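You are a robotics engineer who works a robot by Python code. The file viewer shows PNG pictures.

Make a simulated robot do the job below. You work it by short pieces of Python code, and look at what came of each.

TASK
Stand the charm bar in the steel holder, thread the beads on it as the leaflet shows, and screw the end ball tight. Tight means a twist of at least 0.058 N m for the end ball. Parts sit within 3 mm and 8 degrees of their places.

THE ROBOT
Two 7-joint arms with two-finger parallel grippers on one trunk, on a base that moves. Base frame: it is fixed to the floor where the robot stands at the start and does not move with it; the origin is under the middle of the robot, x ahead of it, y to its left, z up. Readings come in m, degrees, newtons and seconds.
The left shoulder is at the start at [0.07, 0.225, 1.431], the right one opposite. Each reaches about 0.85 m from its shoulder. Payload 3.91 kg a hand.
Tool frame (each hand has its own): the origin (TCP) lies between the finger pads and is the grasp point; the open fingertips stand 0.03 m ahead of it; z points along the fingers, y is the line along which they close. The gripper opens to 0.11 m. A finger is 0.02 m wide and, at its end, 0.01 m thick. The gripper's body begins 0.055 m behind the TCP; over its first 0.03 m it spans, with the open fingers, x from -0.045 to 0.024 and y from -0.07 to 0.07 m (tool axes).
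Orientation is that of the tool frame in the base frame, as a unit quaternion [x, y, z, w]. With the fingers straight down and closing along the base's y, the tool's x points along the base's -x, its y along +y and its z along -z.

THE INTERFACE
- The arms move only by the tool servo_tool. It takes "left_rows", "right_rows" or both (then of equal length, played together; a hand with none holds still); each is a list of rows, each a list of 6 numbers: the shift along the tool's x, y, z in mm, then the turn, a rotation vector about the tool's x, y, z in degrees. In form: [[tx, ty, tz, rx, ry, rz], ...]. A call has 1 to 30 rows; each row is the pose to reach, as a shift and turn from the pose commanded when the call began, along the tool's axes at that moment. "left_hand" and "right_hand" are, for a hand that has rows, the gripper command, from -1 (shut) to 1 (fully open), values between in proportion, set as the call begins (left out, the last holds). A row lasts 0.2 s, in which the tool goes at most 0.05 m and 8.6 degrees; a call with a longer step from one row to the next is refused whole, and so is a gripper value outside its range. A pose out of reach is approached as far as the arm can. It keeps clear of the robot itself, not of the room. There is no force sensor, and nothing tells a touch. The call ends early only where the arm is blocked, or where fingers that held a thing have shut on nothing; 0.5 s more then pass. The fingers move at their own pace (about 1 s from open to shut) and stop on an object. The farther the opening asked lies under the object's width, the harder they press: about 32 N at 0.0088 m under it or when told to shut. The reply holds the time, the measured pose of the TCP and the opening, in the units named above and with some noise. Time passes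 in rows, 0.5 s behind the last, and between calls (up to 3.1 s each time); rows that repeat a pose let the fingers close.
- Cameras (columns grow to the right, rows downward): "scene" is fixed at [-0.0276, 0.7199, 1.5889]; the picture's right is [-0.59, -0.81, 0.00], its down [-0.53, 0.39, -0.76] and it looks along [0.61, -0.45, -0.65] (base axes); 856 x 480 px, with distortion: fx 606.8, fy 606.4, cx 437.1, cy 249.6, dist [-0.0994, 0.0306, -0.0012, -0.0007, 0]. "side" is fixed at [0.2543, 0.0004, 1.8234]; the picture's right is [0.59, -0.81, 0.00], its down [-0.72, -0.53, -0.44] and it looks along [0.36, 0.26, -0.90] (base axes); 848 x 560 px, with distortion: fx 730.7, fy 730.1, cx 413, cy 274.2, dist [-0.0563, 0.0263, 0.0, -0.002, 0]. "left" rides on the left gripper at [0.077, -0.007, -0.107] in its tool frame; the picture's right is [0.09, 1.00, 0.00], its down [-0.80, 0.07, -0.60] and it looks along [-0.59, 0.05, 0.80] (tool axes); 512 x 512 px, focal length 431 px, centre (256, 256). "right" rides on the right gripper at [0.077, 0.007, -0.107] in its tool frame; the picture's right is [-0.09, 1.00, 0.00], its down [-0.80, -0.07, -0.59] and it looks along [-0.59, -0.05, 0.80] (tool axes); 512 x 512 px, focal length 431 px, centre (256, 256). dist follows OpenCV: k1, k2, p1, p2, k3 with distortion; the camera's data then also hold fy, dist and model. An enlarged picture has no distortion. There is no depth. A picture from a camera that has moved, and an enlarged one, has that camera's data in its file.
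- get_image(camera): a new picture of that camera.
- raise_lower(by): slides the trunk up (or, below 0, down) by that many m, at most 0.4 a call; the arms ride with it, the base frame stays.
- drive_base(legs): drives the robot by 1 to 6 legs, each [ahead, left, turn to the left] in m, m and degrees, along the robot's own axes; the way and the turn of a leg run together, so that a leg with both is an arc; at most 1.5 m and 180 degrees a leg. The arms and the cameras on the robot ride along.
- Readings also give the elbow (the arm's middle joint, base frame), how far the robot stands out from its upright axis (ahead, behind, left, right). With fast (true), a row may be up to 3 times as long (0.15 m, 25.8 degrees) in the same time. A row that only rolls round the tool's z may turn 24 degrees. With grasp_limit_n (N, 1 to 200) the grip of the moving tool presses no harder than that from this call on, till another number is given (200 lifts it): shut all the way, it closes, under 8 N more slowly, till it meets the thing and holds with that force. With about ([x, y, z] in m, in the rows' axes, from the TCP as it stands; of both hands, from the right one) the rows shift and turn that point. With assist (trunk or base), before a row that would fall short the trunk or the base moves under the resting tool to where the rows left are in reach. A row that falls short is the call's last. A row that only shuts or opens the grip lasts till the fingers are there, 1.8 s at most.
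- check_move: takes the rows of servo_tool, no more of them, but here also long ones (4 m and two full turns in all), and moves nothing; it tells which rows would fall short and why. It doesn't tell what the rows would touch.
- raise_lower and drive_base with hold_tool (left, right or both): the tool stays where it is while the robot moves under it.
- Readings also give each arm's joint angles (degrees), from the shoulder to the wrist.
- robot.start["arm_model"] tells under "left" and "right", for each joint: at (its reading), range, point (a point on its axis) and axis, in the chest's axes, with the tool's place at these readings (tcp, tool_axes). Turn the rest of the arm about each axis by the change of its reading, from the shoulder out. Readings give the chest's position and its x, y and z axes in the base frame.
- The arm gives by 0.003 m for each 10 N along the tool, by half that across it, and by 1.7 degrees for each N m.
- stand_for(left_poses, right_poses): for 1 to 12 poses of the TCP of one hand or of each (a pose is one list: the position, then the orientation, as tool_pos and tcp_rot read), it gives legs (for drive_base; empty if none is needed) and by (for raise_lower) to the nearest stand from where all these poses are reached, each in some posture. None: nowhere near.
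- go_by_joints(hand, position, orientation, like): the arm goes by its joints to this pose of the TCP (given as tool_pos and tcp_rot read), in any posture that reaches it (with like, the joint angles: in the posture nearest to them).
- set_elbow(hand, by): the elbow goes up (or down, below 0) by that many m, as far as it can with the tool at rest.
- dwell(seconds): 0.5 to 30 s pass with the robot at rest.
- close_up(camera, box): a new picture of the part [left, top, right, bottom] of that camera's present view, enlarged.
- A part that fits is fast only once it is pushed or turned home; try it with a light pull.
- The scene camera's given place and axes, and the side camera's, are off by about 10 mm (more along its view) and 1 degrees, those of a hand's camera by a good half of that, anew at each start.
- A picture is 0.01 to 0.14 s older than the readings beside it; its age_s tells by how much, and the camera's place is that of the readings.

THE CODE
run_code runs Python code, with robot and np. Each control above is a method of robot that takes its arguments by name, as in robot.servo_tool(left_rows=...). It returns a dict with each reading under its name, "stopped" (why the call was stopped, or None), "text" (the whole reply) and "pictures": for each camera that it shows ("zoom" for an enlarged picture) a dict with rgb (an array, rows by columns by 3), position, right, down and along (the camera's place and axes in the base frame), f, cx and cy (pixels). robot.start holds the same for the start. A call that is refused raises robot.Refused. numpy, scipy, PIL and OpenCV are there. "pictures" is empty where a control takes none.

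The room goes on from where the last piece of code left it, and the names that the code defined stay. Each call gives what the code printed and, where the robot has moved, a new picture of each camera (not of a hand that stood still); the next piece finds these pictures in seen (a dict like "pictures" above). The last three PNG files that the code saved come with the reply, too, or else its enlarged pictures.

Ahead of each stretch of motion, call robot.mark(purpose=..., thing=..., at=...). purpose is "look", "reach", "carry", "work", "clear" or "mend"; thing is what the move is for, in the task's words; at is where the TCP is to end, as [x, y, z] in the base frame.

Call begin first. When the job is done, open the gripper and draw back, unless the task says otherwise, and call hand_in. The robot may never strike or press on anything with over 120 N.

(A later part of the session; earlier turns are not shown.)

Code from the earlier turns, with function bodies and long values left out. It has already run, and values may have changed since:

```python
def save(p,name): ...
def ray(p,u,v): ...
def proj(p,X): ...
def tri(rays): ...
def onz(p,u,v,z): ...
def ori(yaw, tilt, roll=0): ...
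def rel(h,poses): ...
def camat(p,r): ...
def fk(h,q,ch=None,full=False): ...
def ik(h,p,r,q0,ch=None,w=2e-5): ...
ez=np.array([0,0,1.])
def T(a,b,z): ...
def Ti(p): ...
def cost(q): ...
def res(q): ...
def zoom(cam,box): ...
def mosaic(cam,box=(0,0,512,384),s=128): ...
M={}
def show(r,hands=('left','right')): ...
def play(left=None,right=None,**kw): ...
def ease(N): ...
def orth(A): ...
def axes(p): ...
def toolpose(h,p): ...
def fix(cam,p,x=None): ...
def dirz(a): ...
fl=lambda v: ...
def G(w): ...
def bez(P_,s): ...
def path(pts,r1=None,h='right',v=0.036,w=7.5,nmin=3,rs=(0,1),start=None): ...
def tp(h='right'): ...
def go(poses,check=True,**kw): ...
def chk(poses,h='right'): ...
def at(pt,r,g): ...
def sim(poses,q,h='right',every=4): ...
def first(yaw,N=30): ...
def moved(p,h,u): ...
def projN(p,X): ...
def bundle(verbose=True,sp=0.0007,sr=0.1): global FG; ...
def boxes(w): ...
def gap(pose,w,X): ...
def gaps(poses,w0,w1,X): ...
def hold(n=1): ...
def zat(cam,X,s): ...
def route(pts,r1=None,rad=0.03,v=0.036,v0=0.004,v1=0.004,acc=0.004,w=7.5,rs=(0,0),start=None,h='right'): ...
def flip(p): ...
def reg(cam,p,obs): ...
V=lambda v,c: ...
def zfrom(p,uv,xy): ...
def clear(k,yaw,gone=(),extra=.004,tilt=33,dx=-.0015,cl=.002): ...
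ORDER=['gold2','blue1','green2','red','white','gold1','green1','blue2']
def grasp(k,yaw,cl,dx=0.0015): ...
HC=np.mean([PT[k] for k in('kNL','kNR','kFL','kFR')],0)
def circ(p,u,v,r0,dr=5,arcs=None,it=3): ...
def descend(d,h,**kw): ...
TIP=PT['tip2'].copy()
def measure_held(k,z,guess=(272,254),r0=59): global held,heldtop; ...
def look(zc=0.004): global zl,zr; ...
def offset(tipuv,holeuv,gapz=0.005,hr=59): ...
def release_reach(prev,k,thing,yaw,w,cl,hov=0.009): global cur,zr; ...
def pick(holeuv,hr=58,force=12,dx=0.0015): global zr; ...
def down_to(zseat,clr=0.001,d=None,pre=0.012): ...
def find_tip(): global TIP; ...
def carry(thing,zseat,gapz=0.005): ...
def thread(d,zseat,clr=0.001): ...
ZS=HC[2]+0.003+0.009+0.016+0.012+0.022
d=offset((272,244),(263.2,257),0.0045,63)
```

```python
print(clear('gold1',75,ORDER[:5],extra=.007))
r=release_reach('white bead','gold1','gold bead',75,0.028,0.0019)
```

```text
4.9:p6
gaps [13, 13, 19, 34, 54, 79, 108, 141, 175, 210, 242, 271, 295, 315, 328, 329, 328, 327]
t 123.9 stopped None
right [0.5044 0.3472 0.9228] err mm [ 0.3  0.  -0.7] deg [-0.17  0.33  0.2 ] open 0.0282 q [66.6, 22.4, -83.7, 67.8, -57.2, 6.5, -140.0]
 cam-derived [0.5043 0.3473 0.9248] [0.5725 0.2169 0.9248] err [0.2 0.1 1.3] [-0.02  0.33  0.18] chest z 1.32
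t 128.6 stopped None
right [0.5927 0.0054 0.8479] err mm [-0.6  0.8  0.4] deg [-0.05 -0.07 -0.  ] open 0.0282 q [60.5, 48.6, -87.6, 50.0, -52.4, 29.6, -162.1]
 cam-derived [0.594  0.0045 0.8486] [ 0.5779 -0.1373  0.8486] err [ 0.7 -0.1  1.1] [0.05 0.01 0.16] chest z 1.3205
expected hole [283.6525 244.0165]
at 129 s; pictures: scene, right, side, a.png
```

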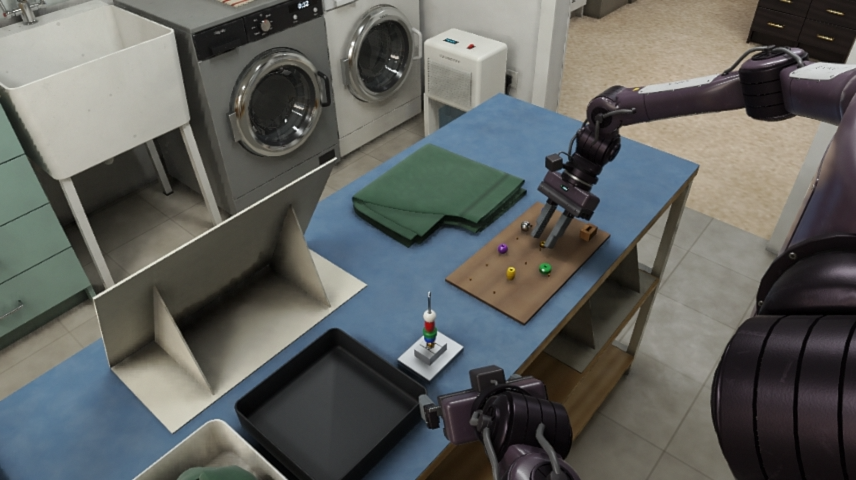

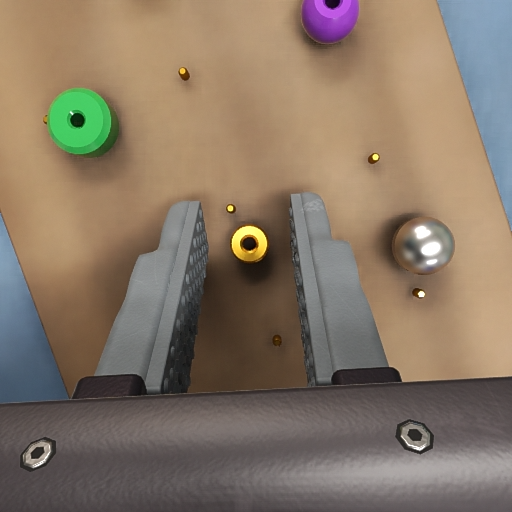

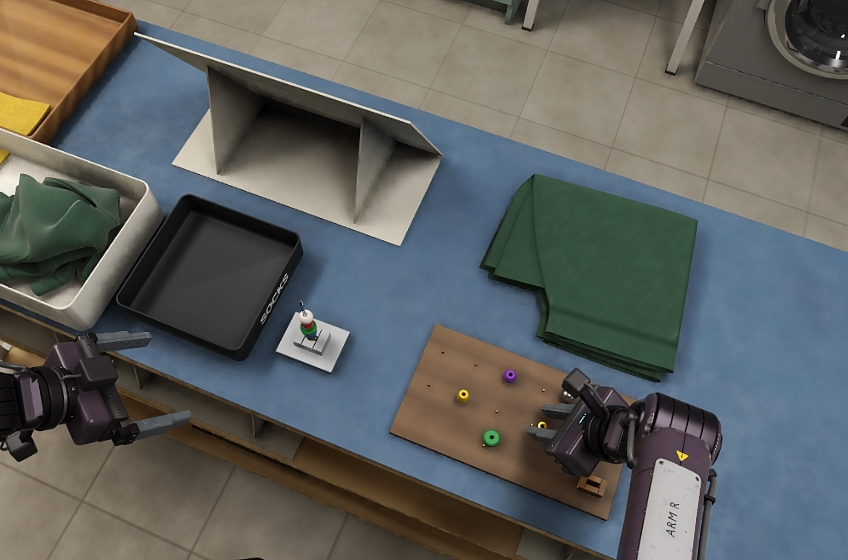

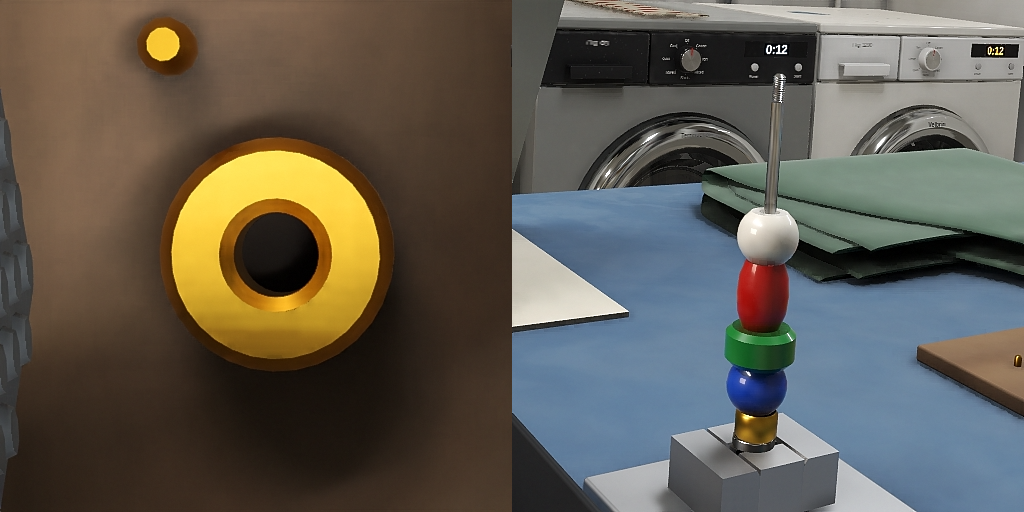

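```python
M['ballz']=zoom('right',[380,202,466,288]); save(M['ballz'],'b.png')
r=pick((275.5,255),56)
```

```text
hole [275.5611 255.0741  56.4989   0.231 ]
corr [-0.5725 -0.6381  0.    ]
t 129.6 stopped None
right [0.5935 0.0044 0.8387] err mm [0.6 0.5 0.2] deg [-0.05  0.09  0.04] open 0.0282 q [61.7, 48.0, -92.4, 49.3, -48.8, 32.1, -159.8]
 cam-derived [0.593  0.0038 0.839 ] [ 0.5768 -0.1377  0.839 ] err [ 0.1 -0.1  0.5] [-0.    0.    0.15] chest z 1.3195
t 131.3 stopped None
right [0.5937 0.0046 0.8385] err mm [ 0.8  0.7 -0. ] deg [0.13 0.06 0.12] open 0.0129 q [61.7, 47.8, -92.5, 49.1, -48.8, 32.2, -159.9]
 cam-derived [0.5931 0.0041 0.8389] [ 0.577  -0.1375  0.8389] err [0.3 0.2 0.4] [0.08 0.02 0.16] chest z 1.3195
at 131 s; pictures: scene, right, side, b.png, a.png
```

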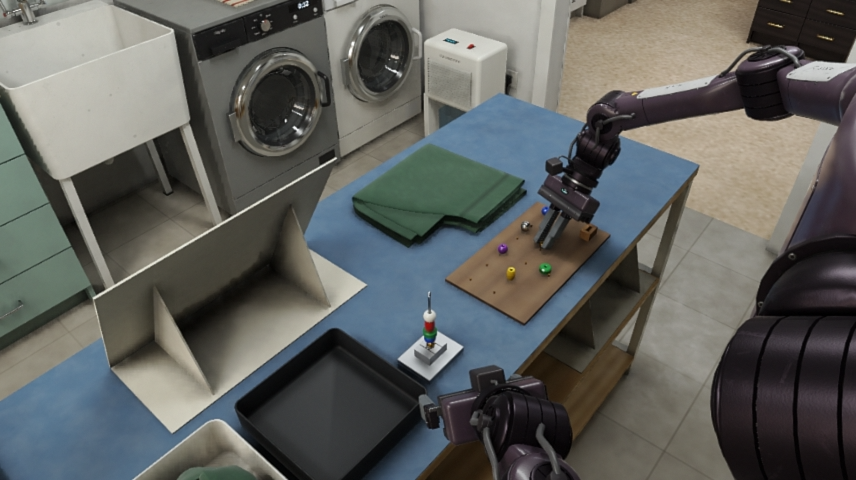

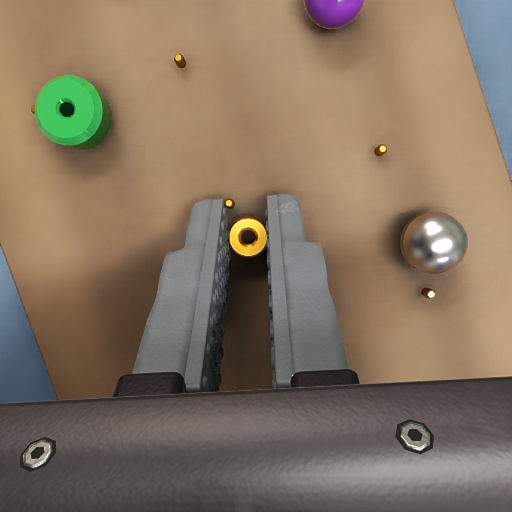

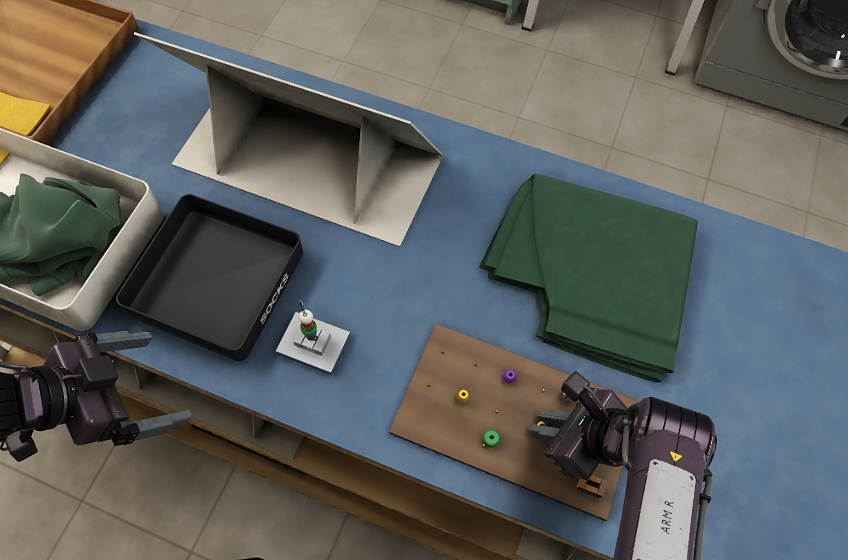

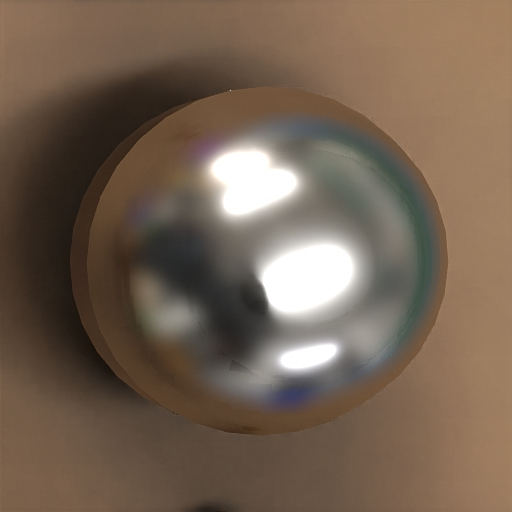

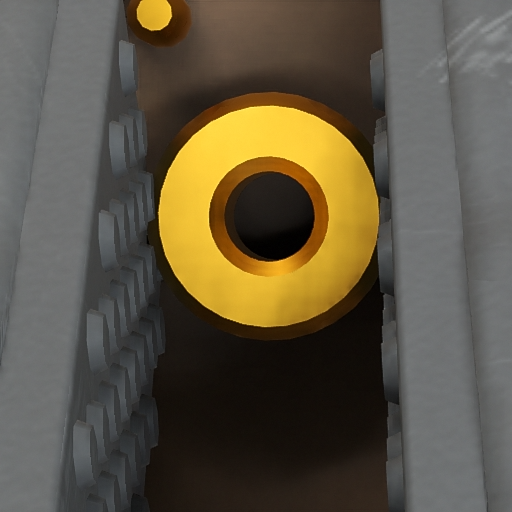

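```python
measure_held('gold1',zr,(269,216),59.5)
ZS=HC[2]+0.003+0.009+0.016+0.012+0.022+0.016
BIAS=np.array([0.0003,0.0005,0.0004])
r=carry('gold bead',ZS)
```

```text
hole [268.7462 216.6423  59.8923   0.226 ] held [-8.1081 -0.0621 31.4098]
27
t 137.6 stopped None
right [0.5026 0.3456 0.989 ] err mm [-1.4 -0.1 -0.3] deg [0.18 0.19 0.23] open 0.0129 q [74.4, 26.2, -85.1, 76.6, -59.9, 9.2, -131.7]
 cam-derived [0.504  0.3455 0.9901] [0.5719 0.2153 0.9901] err [ 0.  -0.2  0.8] [0.22 0.35 0.15] chest z 1.3196
at 138 s; pictures: scene, right, side, a.png
```

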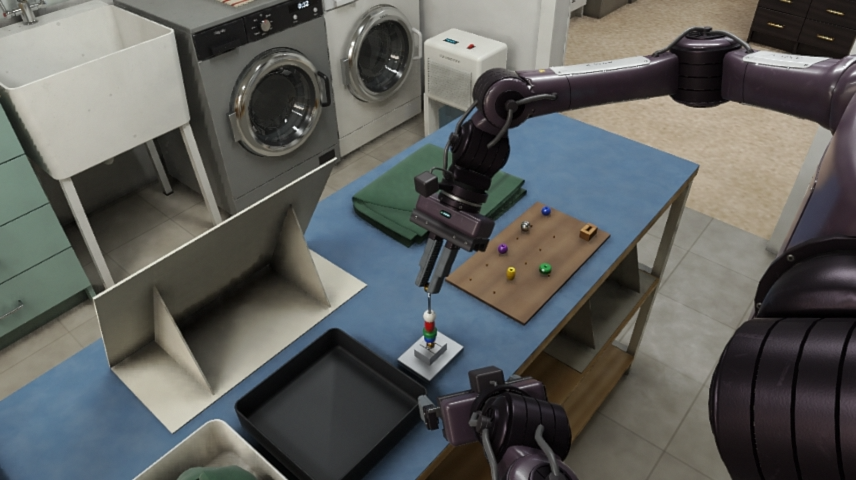

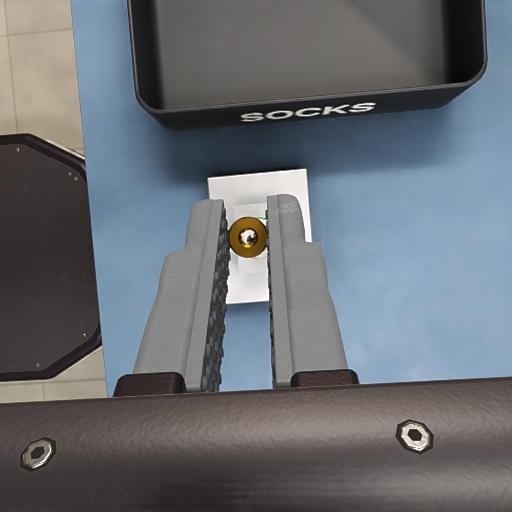

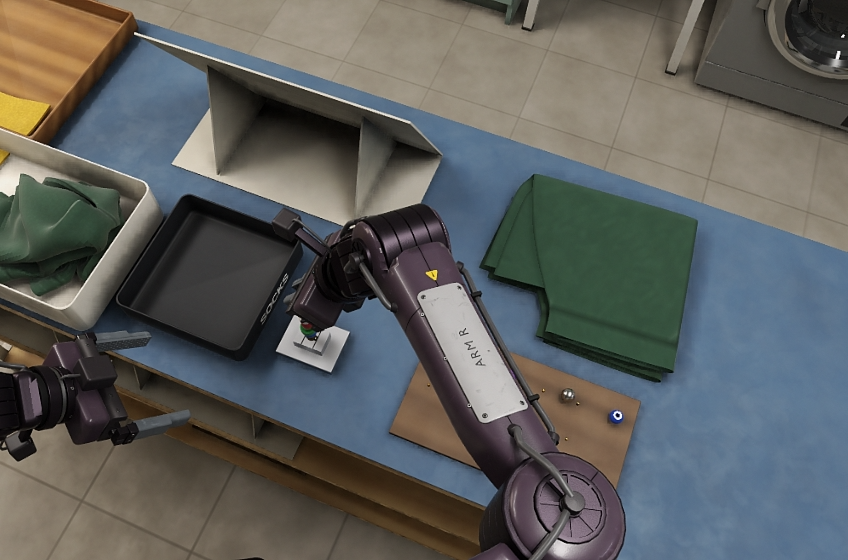

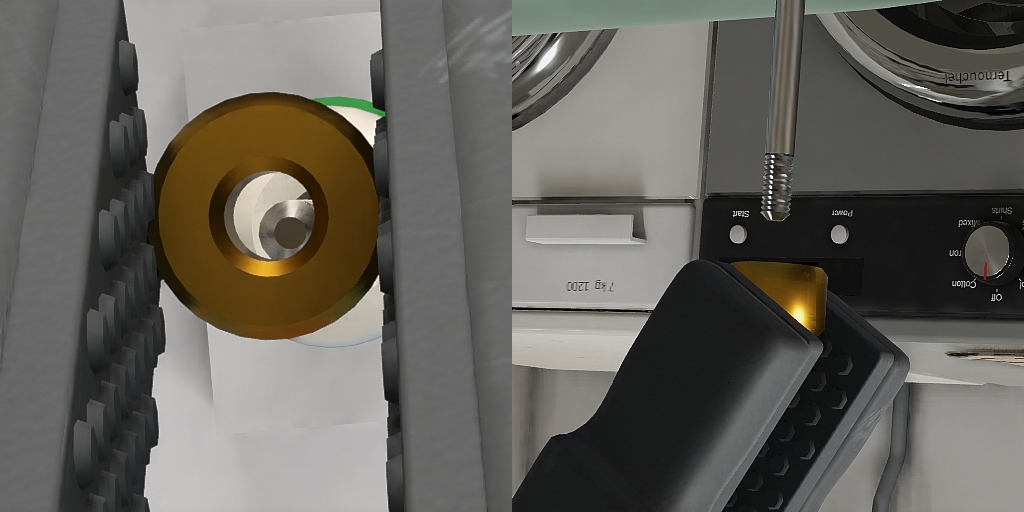

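```python
d=offset((290,234),(268.8,216.6),0.0055,60)
r=thread(d*0.6,ZS)
```

```text
hole [268.5814 216.4117  59.9653   0.2445] tip [290.3682 232.9891  16.0899   0.2382]
offset [ 0.3327 -1.1647  0.    ]
shift [ -0.1527  -0.4923 -49.8071]
t 140.7 stopped None
right [0.5031 0.3455 0.9399] err mm [-0.9  0.3  0.4] deg [0.18 0.19 0.23] open 0.0129 q [70.5, 24.3, -87.8, 71.7, -55.2, 8.9, -135.8]
 cam-derived [0.5034 0.3456 0.9398] [0.5713 0.2155 0.9398] err [-0.6  0.4  0.3] [0.16 0.23 0.16] chest z 1.3196
at 141 s; pictures: scene, right, side, a.png
```

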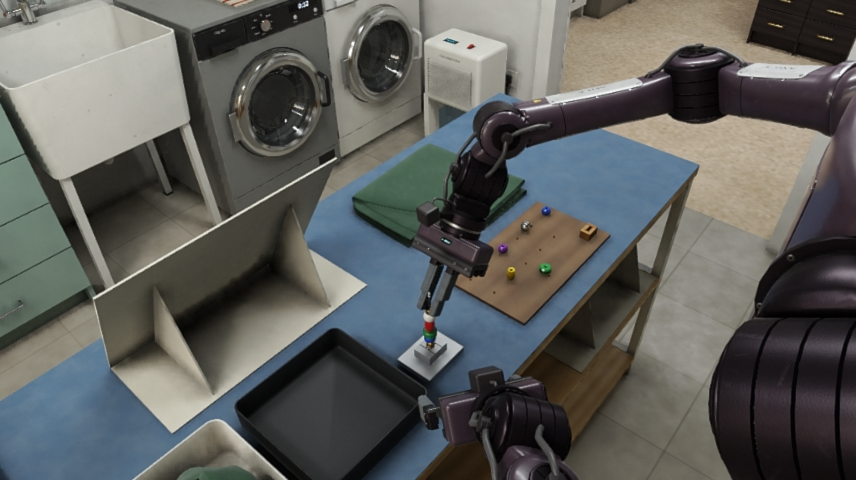

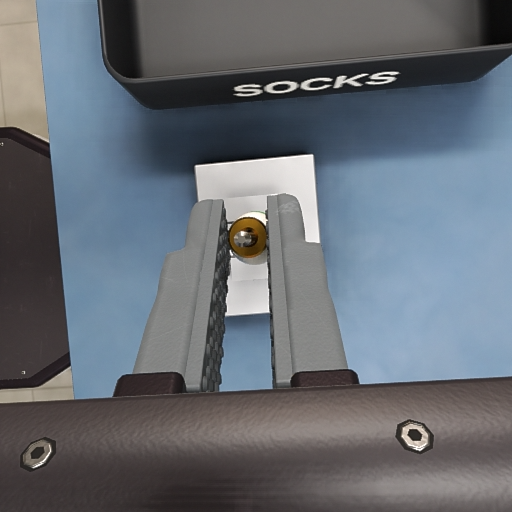

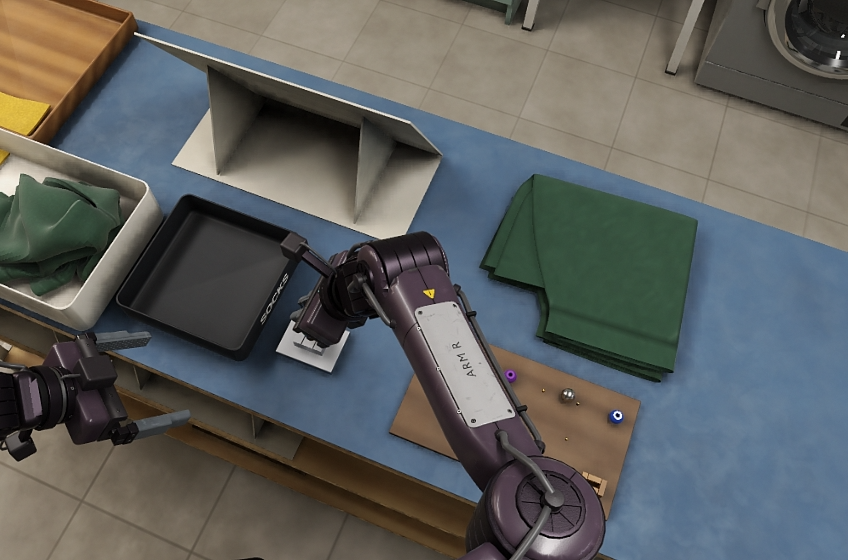

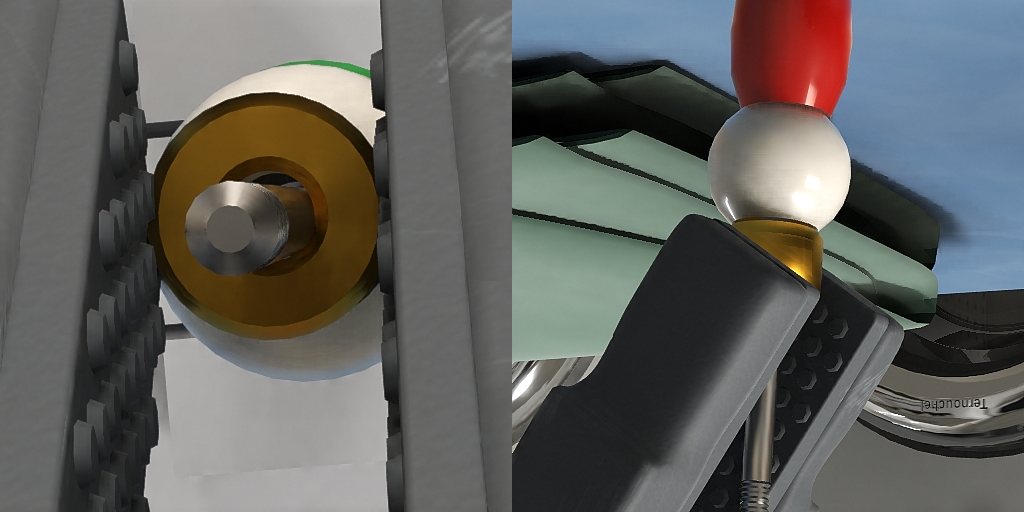

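```python
r=release_reach('gold bead','green1','green bead',10,0.033,0.002)
zs=zat('left',TIP-ez*0.02,86); save(zs,'b.png')
```

```text
gaps [16, 16, 21, 35, 52, 74, 94, 112, 129, 147, 166, 182, 194, 208, 221, 230, 232, 232, 232]
t 141.4 stopped None
right [0.5035 0.3453 0.9401] err mm [-0.5  0.1  0.6] deg [0.17 0.23 0.07] open 0.0327 q [70.5, 24.2, -87.8, 71.6, -55.3, 9.0, -135.8]
 cam-derived [0.5036 0.3448 0.9402] [0.5713 0.2147 0.9402] err [-0.4 -0.4  0.7] [0.1  0.28 0.14] chest z 1.3196
t 146.1 stopped None
right [0.528  0.0576 0.848 ] err mm [-1.4 -0.8  0.4] deg [-0.07 -0.03  0.02] open 0.0327 q [42.3, 64.2, -81.2, 99.3, -20.4, -29.0, -90.5]
 cam-derived [0.5298 0.0577 0.8479] [ 0.5283 -0.0703  0.8479] err [ 0.4 -0.6  0.3] [ 0.03 -0.08 -0.07] chest z 1.3199
expected hole [273.1426 235.4344]
at 146 s; pictures: scene, right, side, a.png, b.png
```

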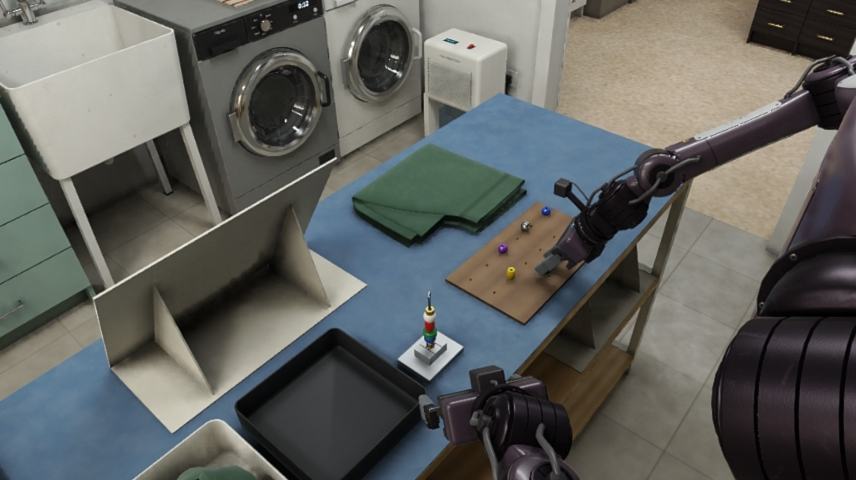

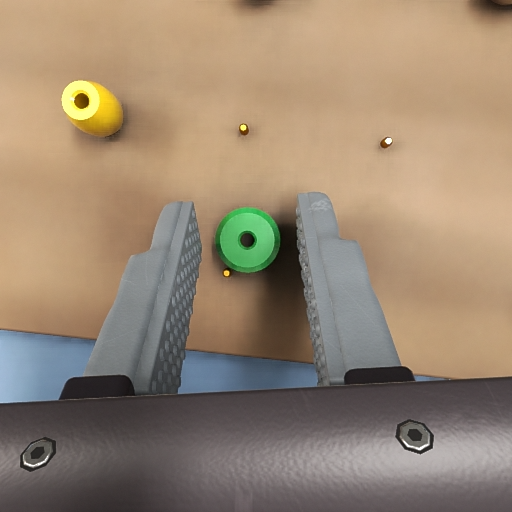

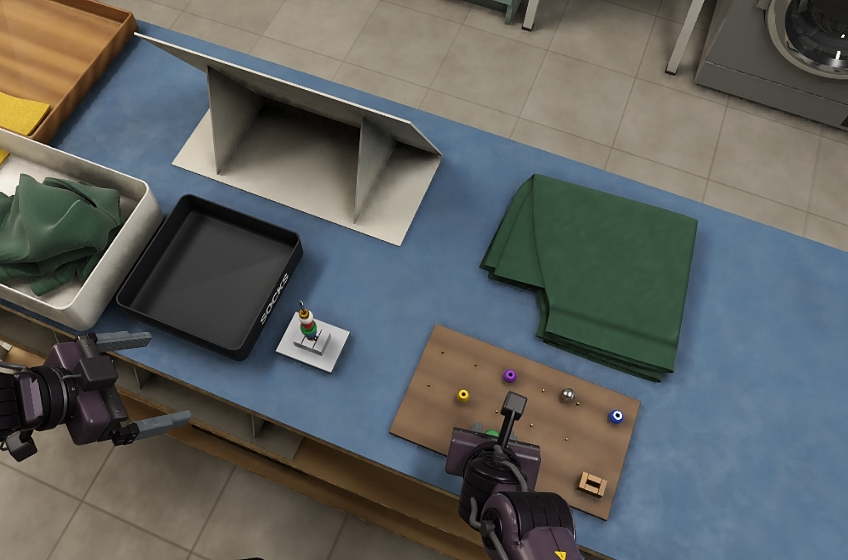

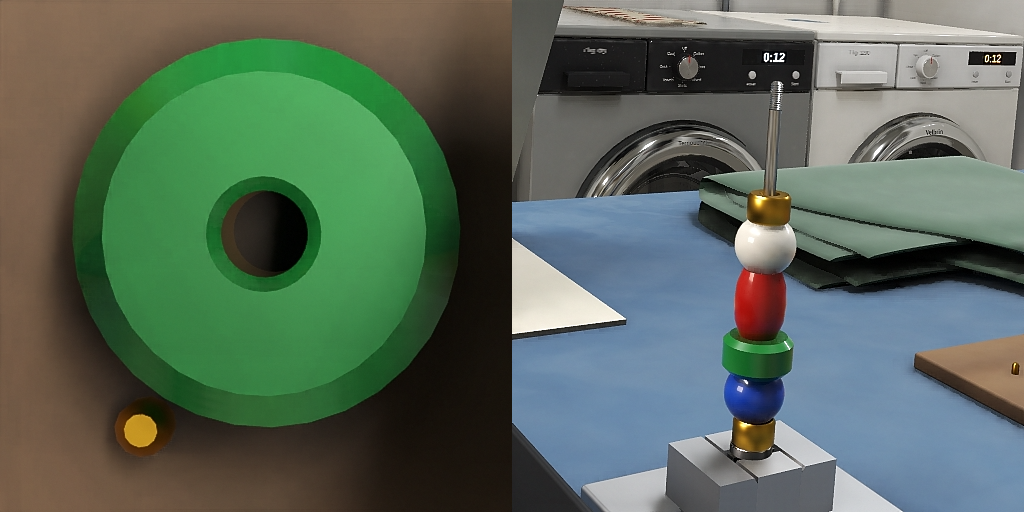

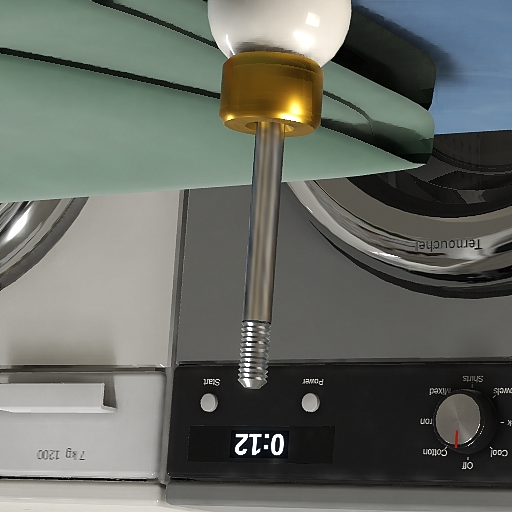

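```python
f_=fix('left',zs); dz=zfrom(f_,(253,387),TIP)[0]-zfrom(f_,(270,125),TIP)[0]; print('free length',dz,'stack top',TIP[2]-dz,'expected',ZS+0.009)
ZS=TIP[2]-dz
r=pick((263.5,234),57.5,dx=0.0012)
```

```text
free length 0.036533967857617755 stack top 0.9174226265750759 expected 0.9171495427353904
hole [263.6495 234.0914  57.5997   0.2353]
corr [0.7505 0.9291 0.    ]
t 147.2 stopped None
right [0.5307 0.059  0.8379] err mm [ 0.8 -0.4 -0.7] deg [-0.07 -0.03  0.02] open 0.0327 q [41.9, 62.9, -81.6, 97.6, -19.3, -28.6, -91.2]
 cam-derived [0.532  0.0582 0.8392] [ 0.5305 -0.0704  0.8392] err [ 2.1 -1.2  0.6] [ 0.01 -0.13 -0.05] chest z 1.3199
t 149.1 stopped None
right [0.5302 0.059  0.8382] err mm [ 0.3 -0.4 -0.4] deg [-0.25  0.08 -0.28] open 0.0223 q [41.9, 63.0, -81.5, 97.7, -19.6, -28.7, -91.1]
 cam-derived [0.5304 0.0585 0.8403] [ 0.529  -0.0697  0.8403] err [ 0.5 -1.   1.7] [-0.09  0.02 -0.07] chest z 1.3199
at 149 s; pictures: scene, right, side, a.png
```

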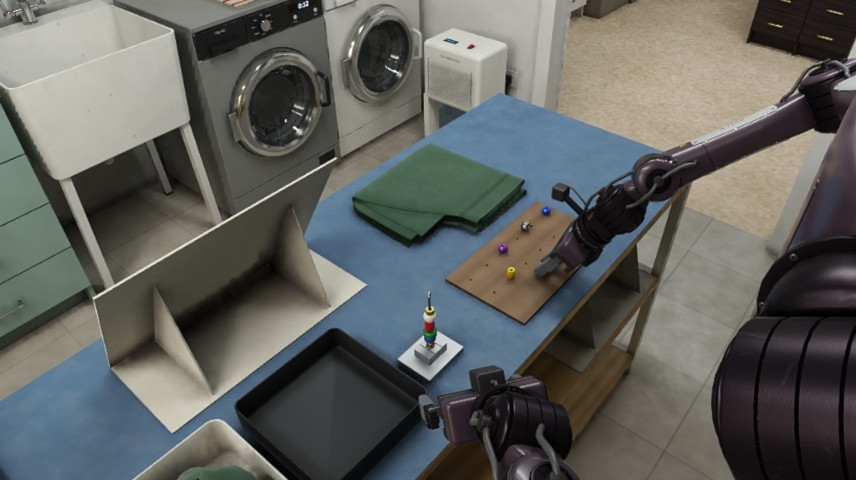

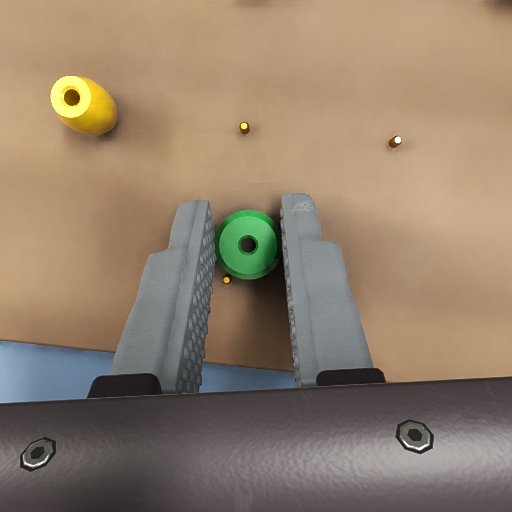

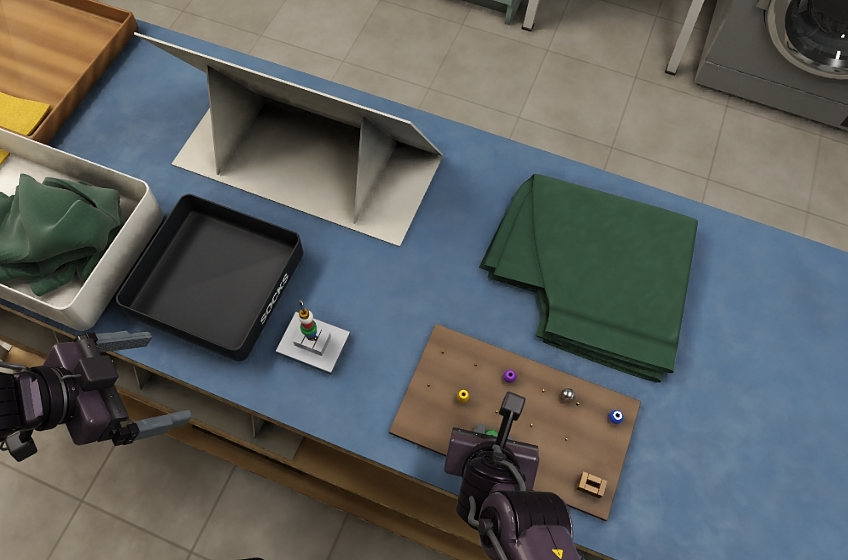

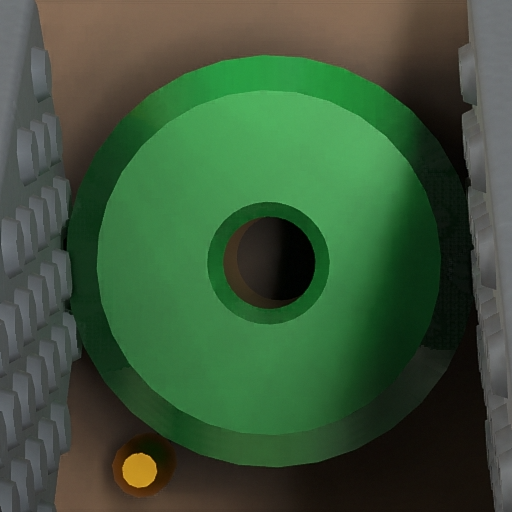

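```python
measure_held('green1',zr,(268.5,263),61)
r=carry('green bead',ZS)
```

```text
hole [268.4414 263.1683  61.0853   0.2263] held [-10.2693  -0.1066  30.0992]
26
t 155.2 stopped None
right [0.501  0.3481 0.9901] err mm [-2.4 -0.1  0.7] deg [ 0.1   0.01 -0.08] open 0.0223 q [73.1, 25.7, -82.8, 76.3, -61.4, 7.5, -132.4]
 cam-derived [0.504  0.3491 0.99  ] [0.5727 0.2188 0.99  ] err [0.6 1.  0.6] [-0.04  0.08 -0.02] chest z 1.32
at 155 s; pictures: scene, right, side, a.png
```

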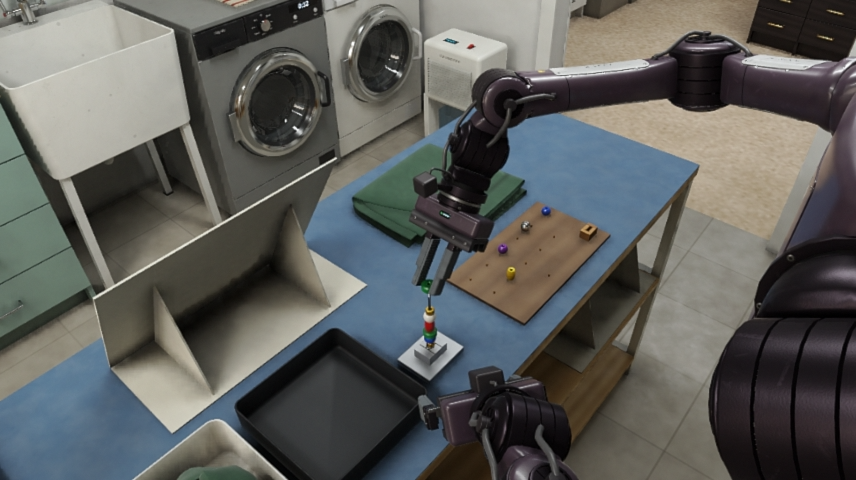

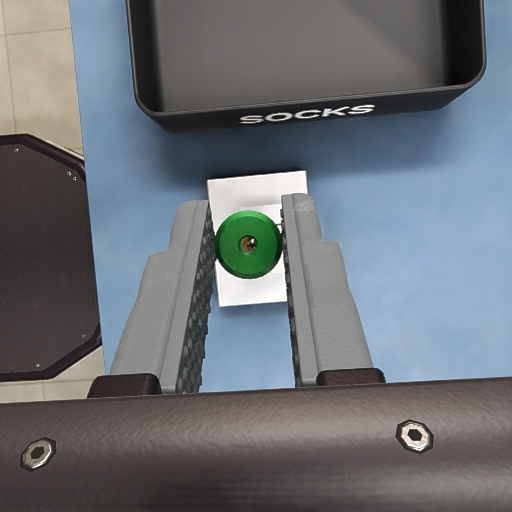

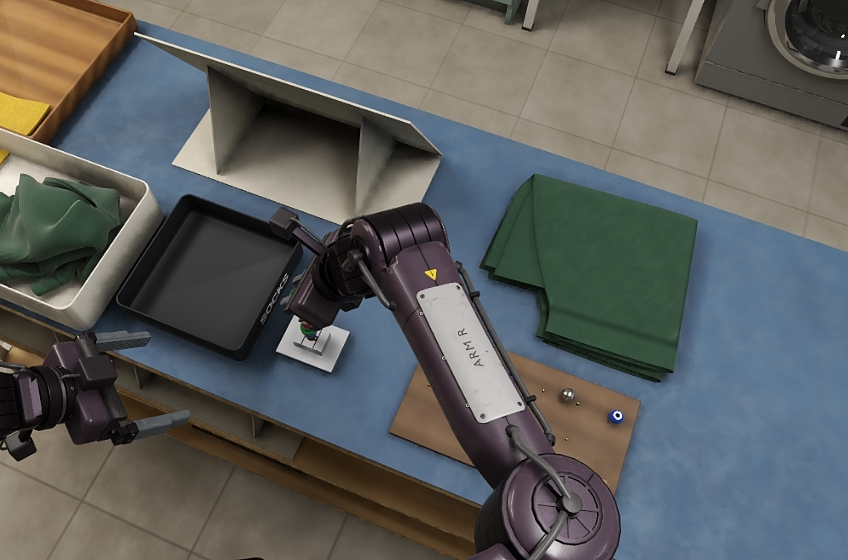

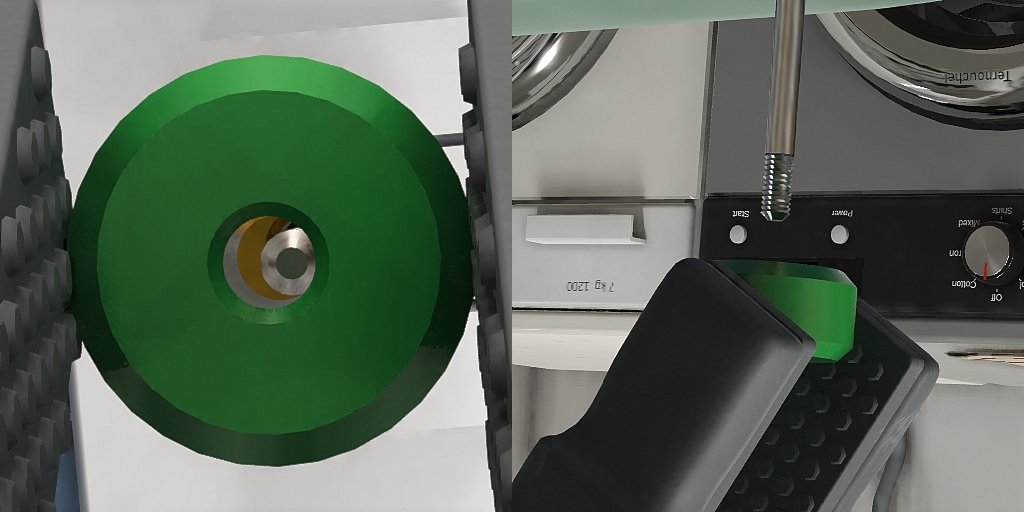

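```python
d=offset((292,263),(268.4,263.2),0.0055,61)
r=thread(d*0.6,ZS)
```

```text
hole [268.4038 262.9782  61.1014   0.2238] tip [291.8751 263.3116  16.0047   0.2292]
offset [ 0.352  -0.5913  0.    ]
shift [  0.0292  -0.4235 -40.534 ]
t 158.0 stopped None
right [0.5045 0.3481 0.9492] err mm [0.9 0.4 0.3] deg [-0.16  0.04  0.02] open 0.0223 q [69.9, 24.3, -85.0, 72.4, -57.6, 7.2, -135.8]
 cam-derived [0.5021 0.3477 0.9482] [0.5706 0.2179 0.9482] err [-1.5 -0.  -0.6] [-0.04  0.17 -0.02] chest z 1.32
at 158 s; pictures: scene, right, side, a.png
```

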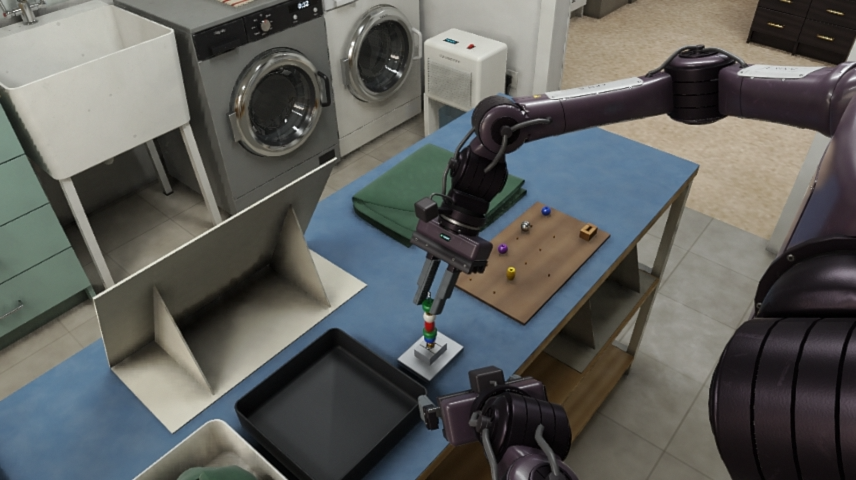

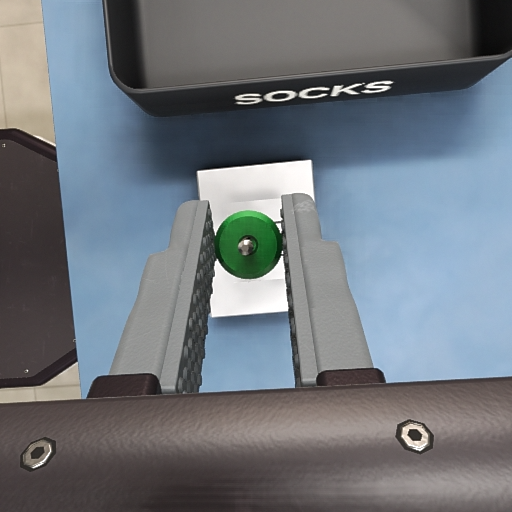

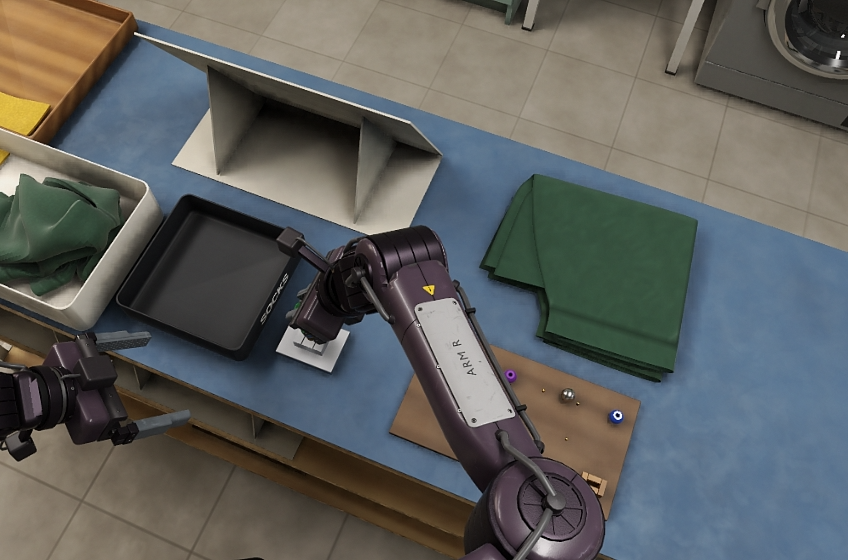

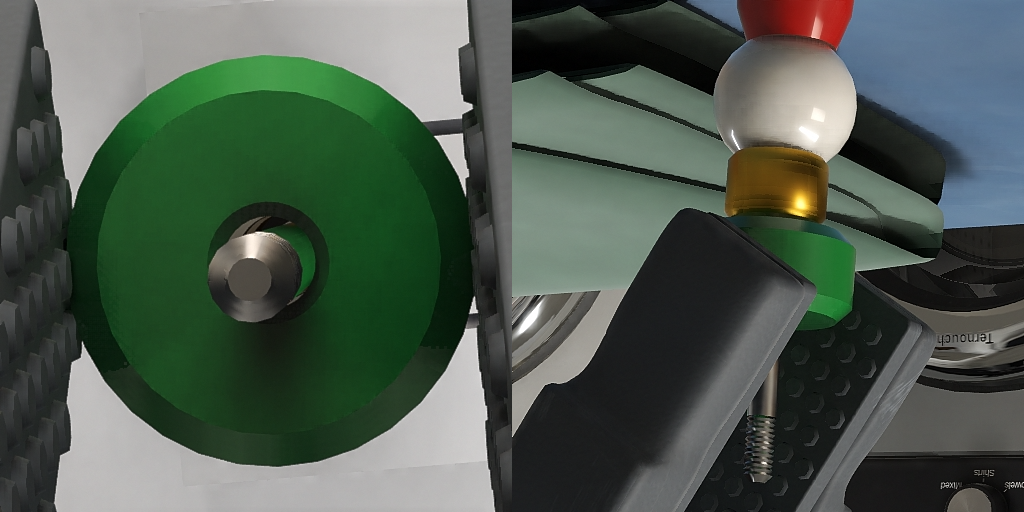

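```python
r=release_reach('green bead','blue2','blue bead',35,0.031,0.002)
```

```text
gaps [15, 15, 20, 33, 52, 75, 101, 131, 164, 197, 231, 265, 294, 320, 344, 364, 381, 393, 396, 396, 396]
t 158.8 stopped None
right [0.5049 0.3478 0.9496] err mm [1.3 0.1 0.7] deg [-0.16  0.04  0.02] open 0.0311 q [70.0, 24.2, -85.0, 72.2, -57.7, 7.3, -135.8]
 cam-derived [0.5036 0.3483 0.9497] [0.5721 0.2181 0.9497] err [0.  0.5 0.9] [-0.02  0.18 -0.03] chest z 1.32
t 164.0 stopped None
right [ 0.6608 -0.0711  0.8469] err mm [-1.   0.1 -0.7] deg [0.11 0.12 0.16] open 0.0311 q [53.8, 53.5, -78.4, 49.3, -37.4, 17.9, -129.0]
 cam-derived [ 0.6616 -0.0711  0.8482] [ 0.6256 -0.2268  0.8482] err [-0.2  0.1  0.6] [0.16 0.06 0.04] chest z 1.3194
expected hole [291.3934 237.5976]
at 164 s; pictures: scene, right, side, a.png
```

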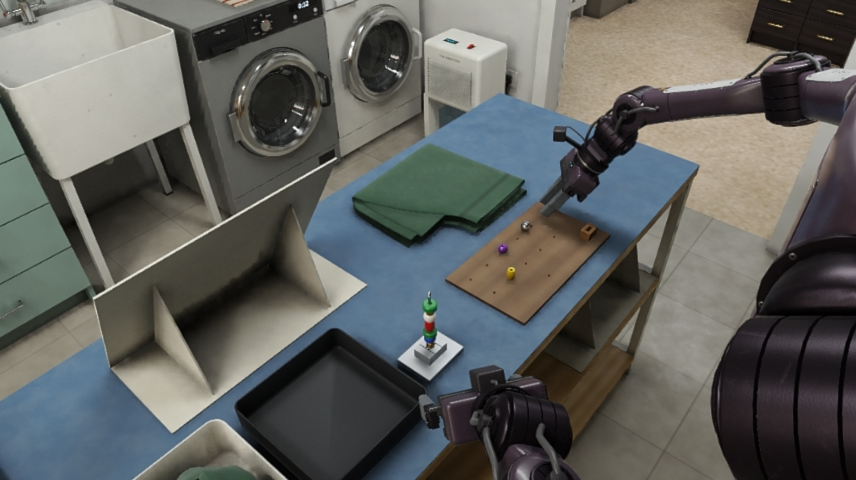

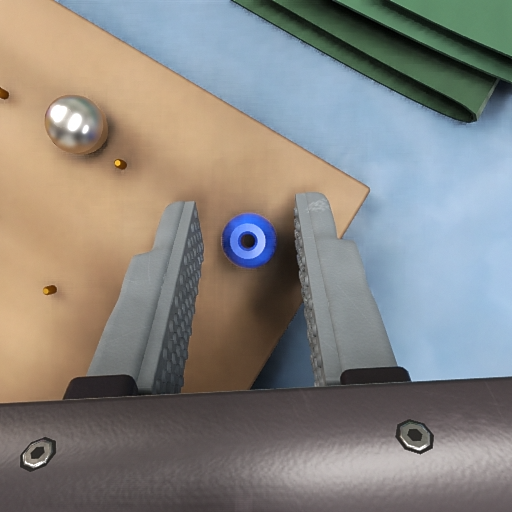

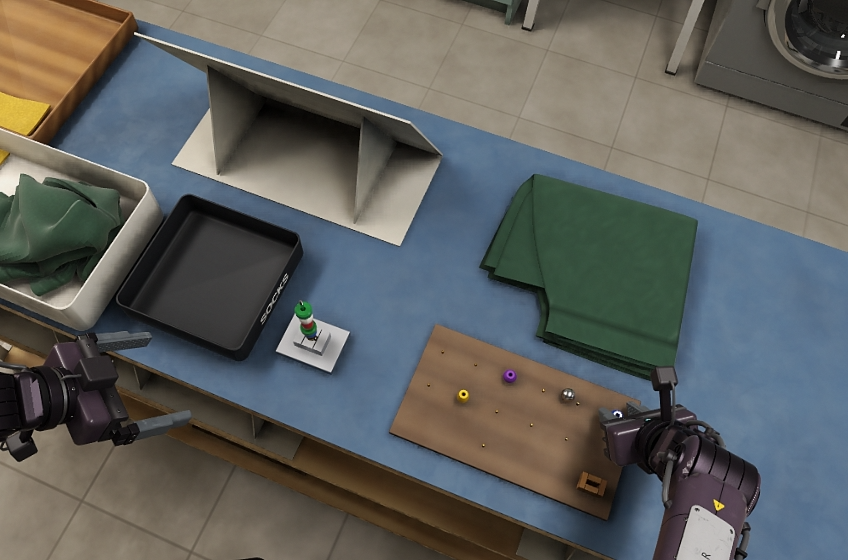

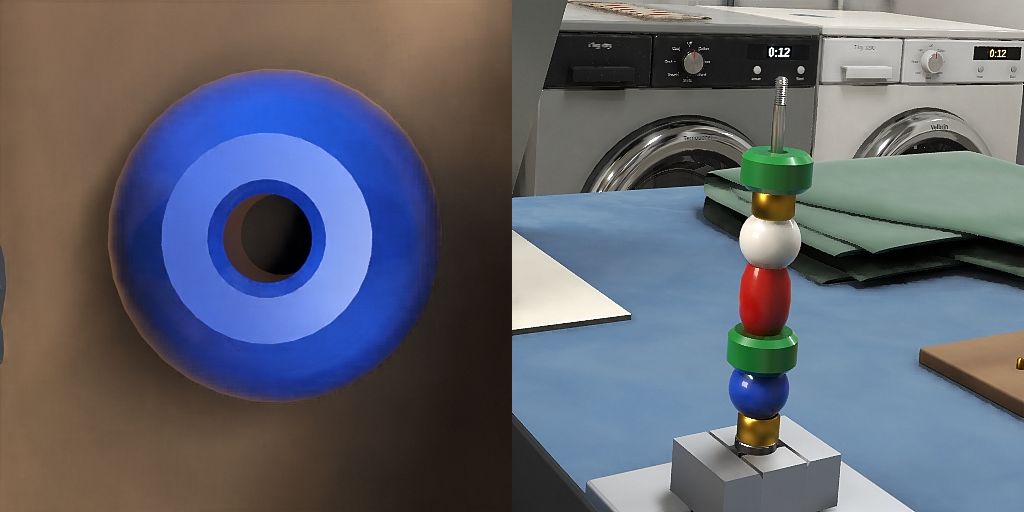

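```python
M['ballz2']=zoom('right',[33,82,119,168]); save(M['ballz2'],'b.png')
r=pick((267,238.5),59)
```

```text
hole [266.7356 238.6396  59.233    0.2253]
corr [0.0847 0.533  0.    ]
t 165.0 stopped None
right [ 0.6608 -0.0713  0.8389] err mm [-1.  -0.6  0.3] deg [ 0.12  0.   -0.09] open 0.0311 q [53.5, 52.2, -78.8, 47.3, -36.7, 18.6, -129.4]
 cam-derived [ 0.6617 -0.0704  0.8391] [ 0.6258 -0.2263  0.8391] err [-0.   0.2  0.5] [0.17 0.1  0.01] chest z 1.3194
t 166.7 stopped None
right [ 0.6606 -0.0716  0.8386] err mm [-1.2 -0.9 -0. ] deg [0.08 0.27 0.03] open 0.0188 q [53.5, 52.0, -78.9, 47.0, -36.8, 18.8, -129.5]
 cam-derived [ 0.6621 -0.0717  0.8392] [ 0.6259 -0.2276  0.8392] err [ 0.3 -1.   0.5] [0.14 0.21 0.1 ] chest z 1.3194
at 167 s; pictures: scene, right, side, b.png, a.png
```

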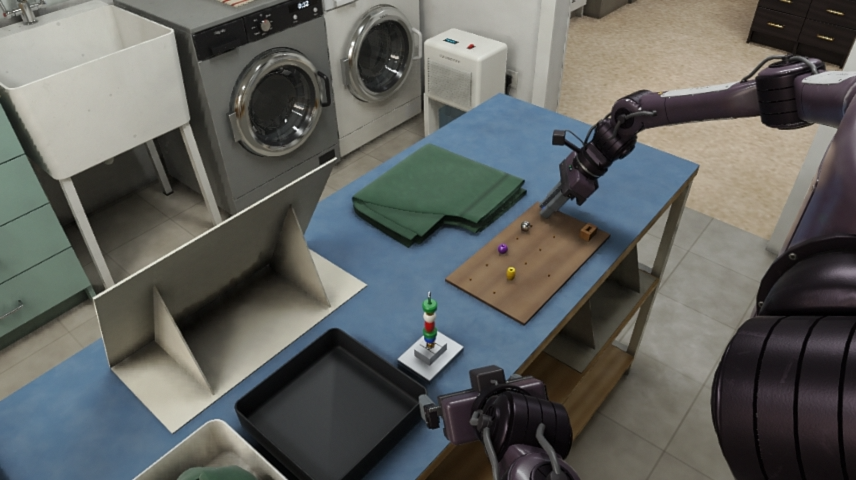

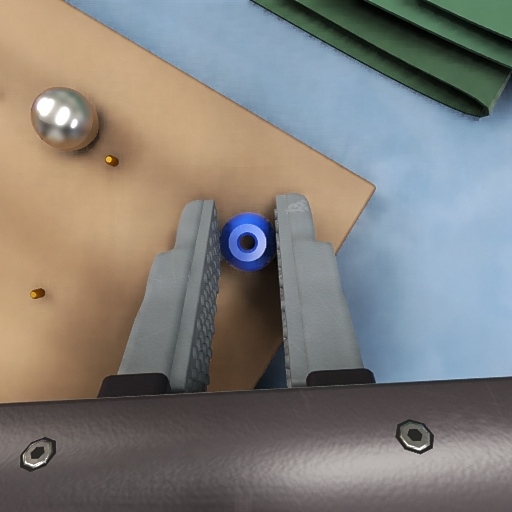

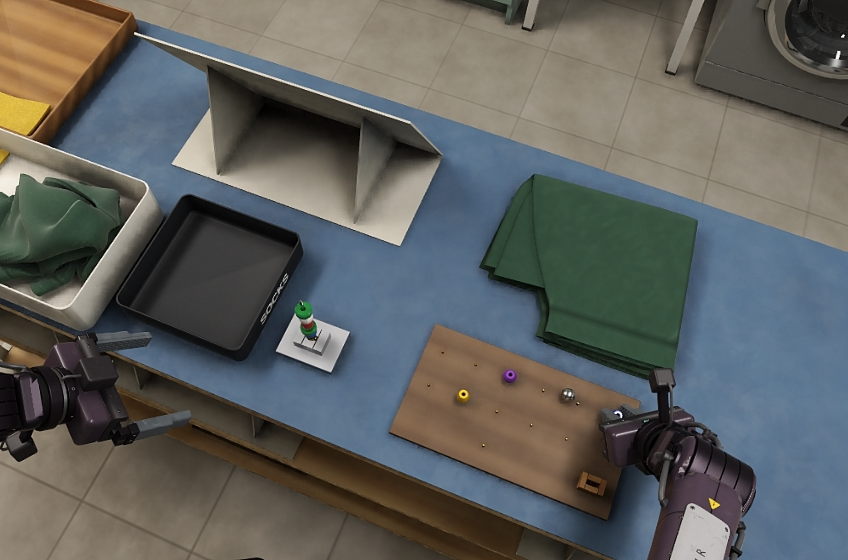

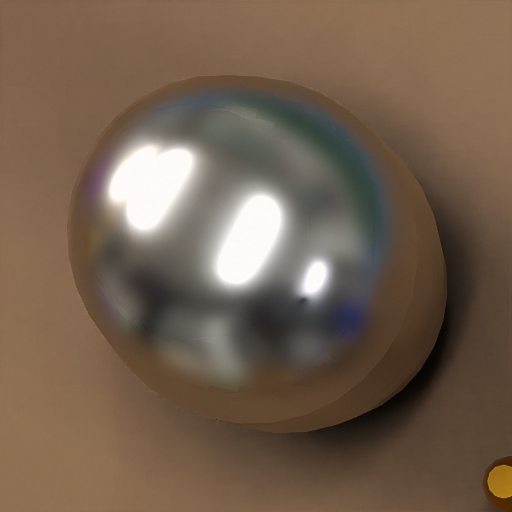

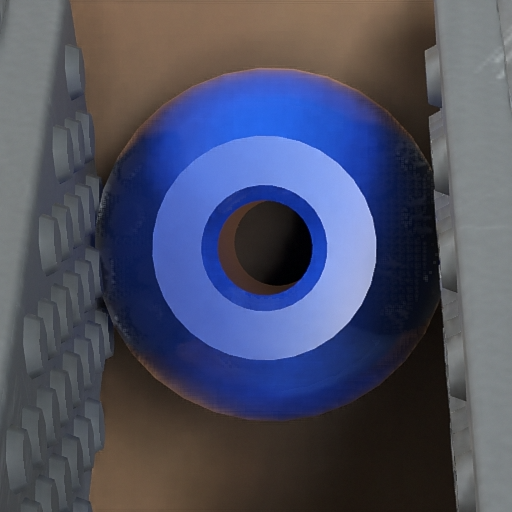

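```python
measure_held('blue2',zr,(264.5,248),63)
ZS=ZS+0.012
r=carry('blue bead',ZS)
```

```text
hole [264.3176 248.1821  62.9493   0.2037] held [-9.4958  0.059  30.6045]
30
t 173.9 stopped None
right [0.5047 0.3479 0.9902] err mm [1.2 0.7 0.8] deg [-0.2   0.35  0.11] open 0.0188 q [73.5, 25.5, -83.3, 75.8, -61.3, 8.1, -132.4]
 cam-derived [0.5029 0.3485 0.9897] [0.5715 0.2185 0.9897] err [-0.6  1.3  0.3] [-0.13  0.34  0.08] chest z 1.3205
at 174 s; pictures: scene, right, side, a.png
```

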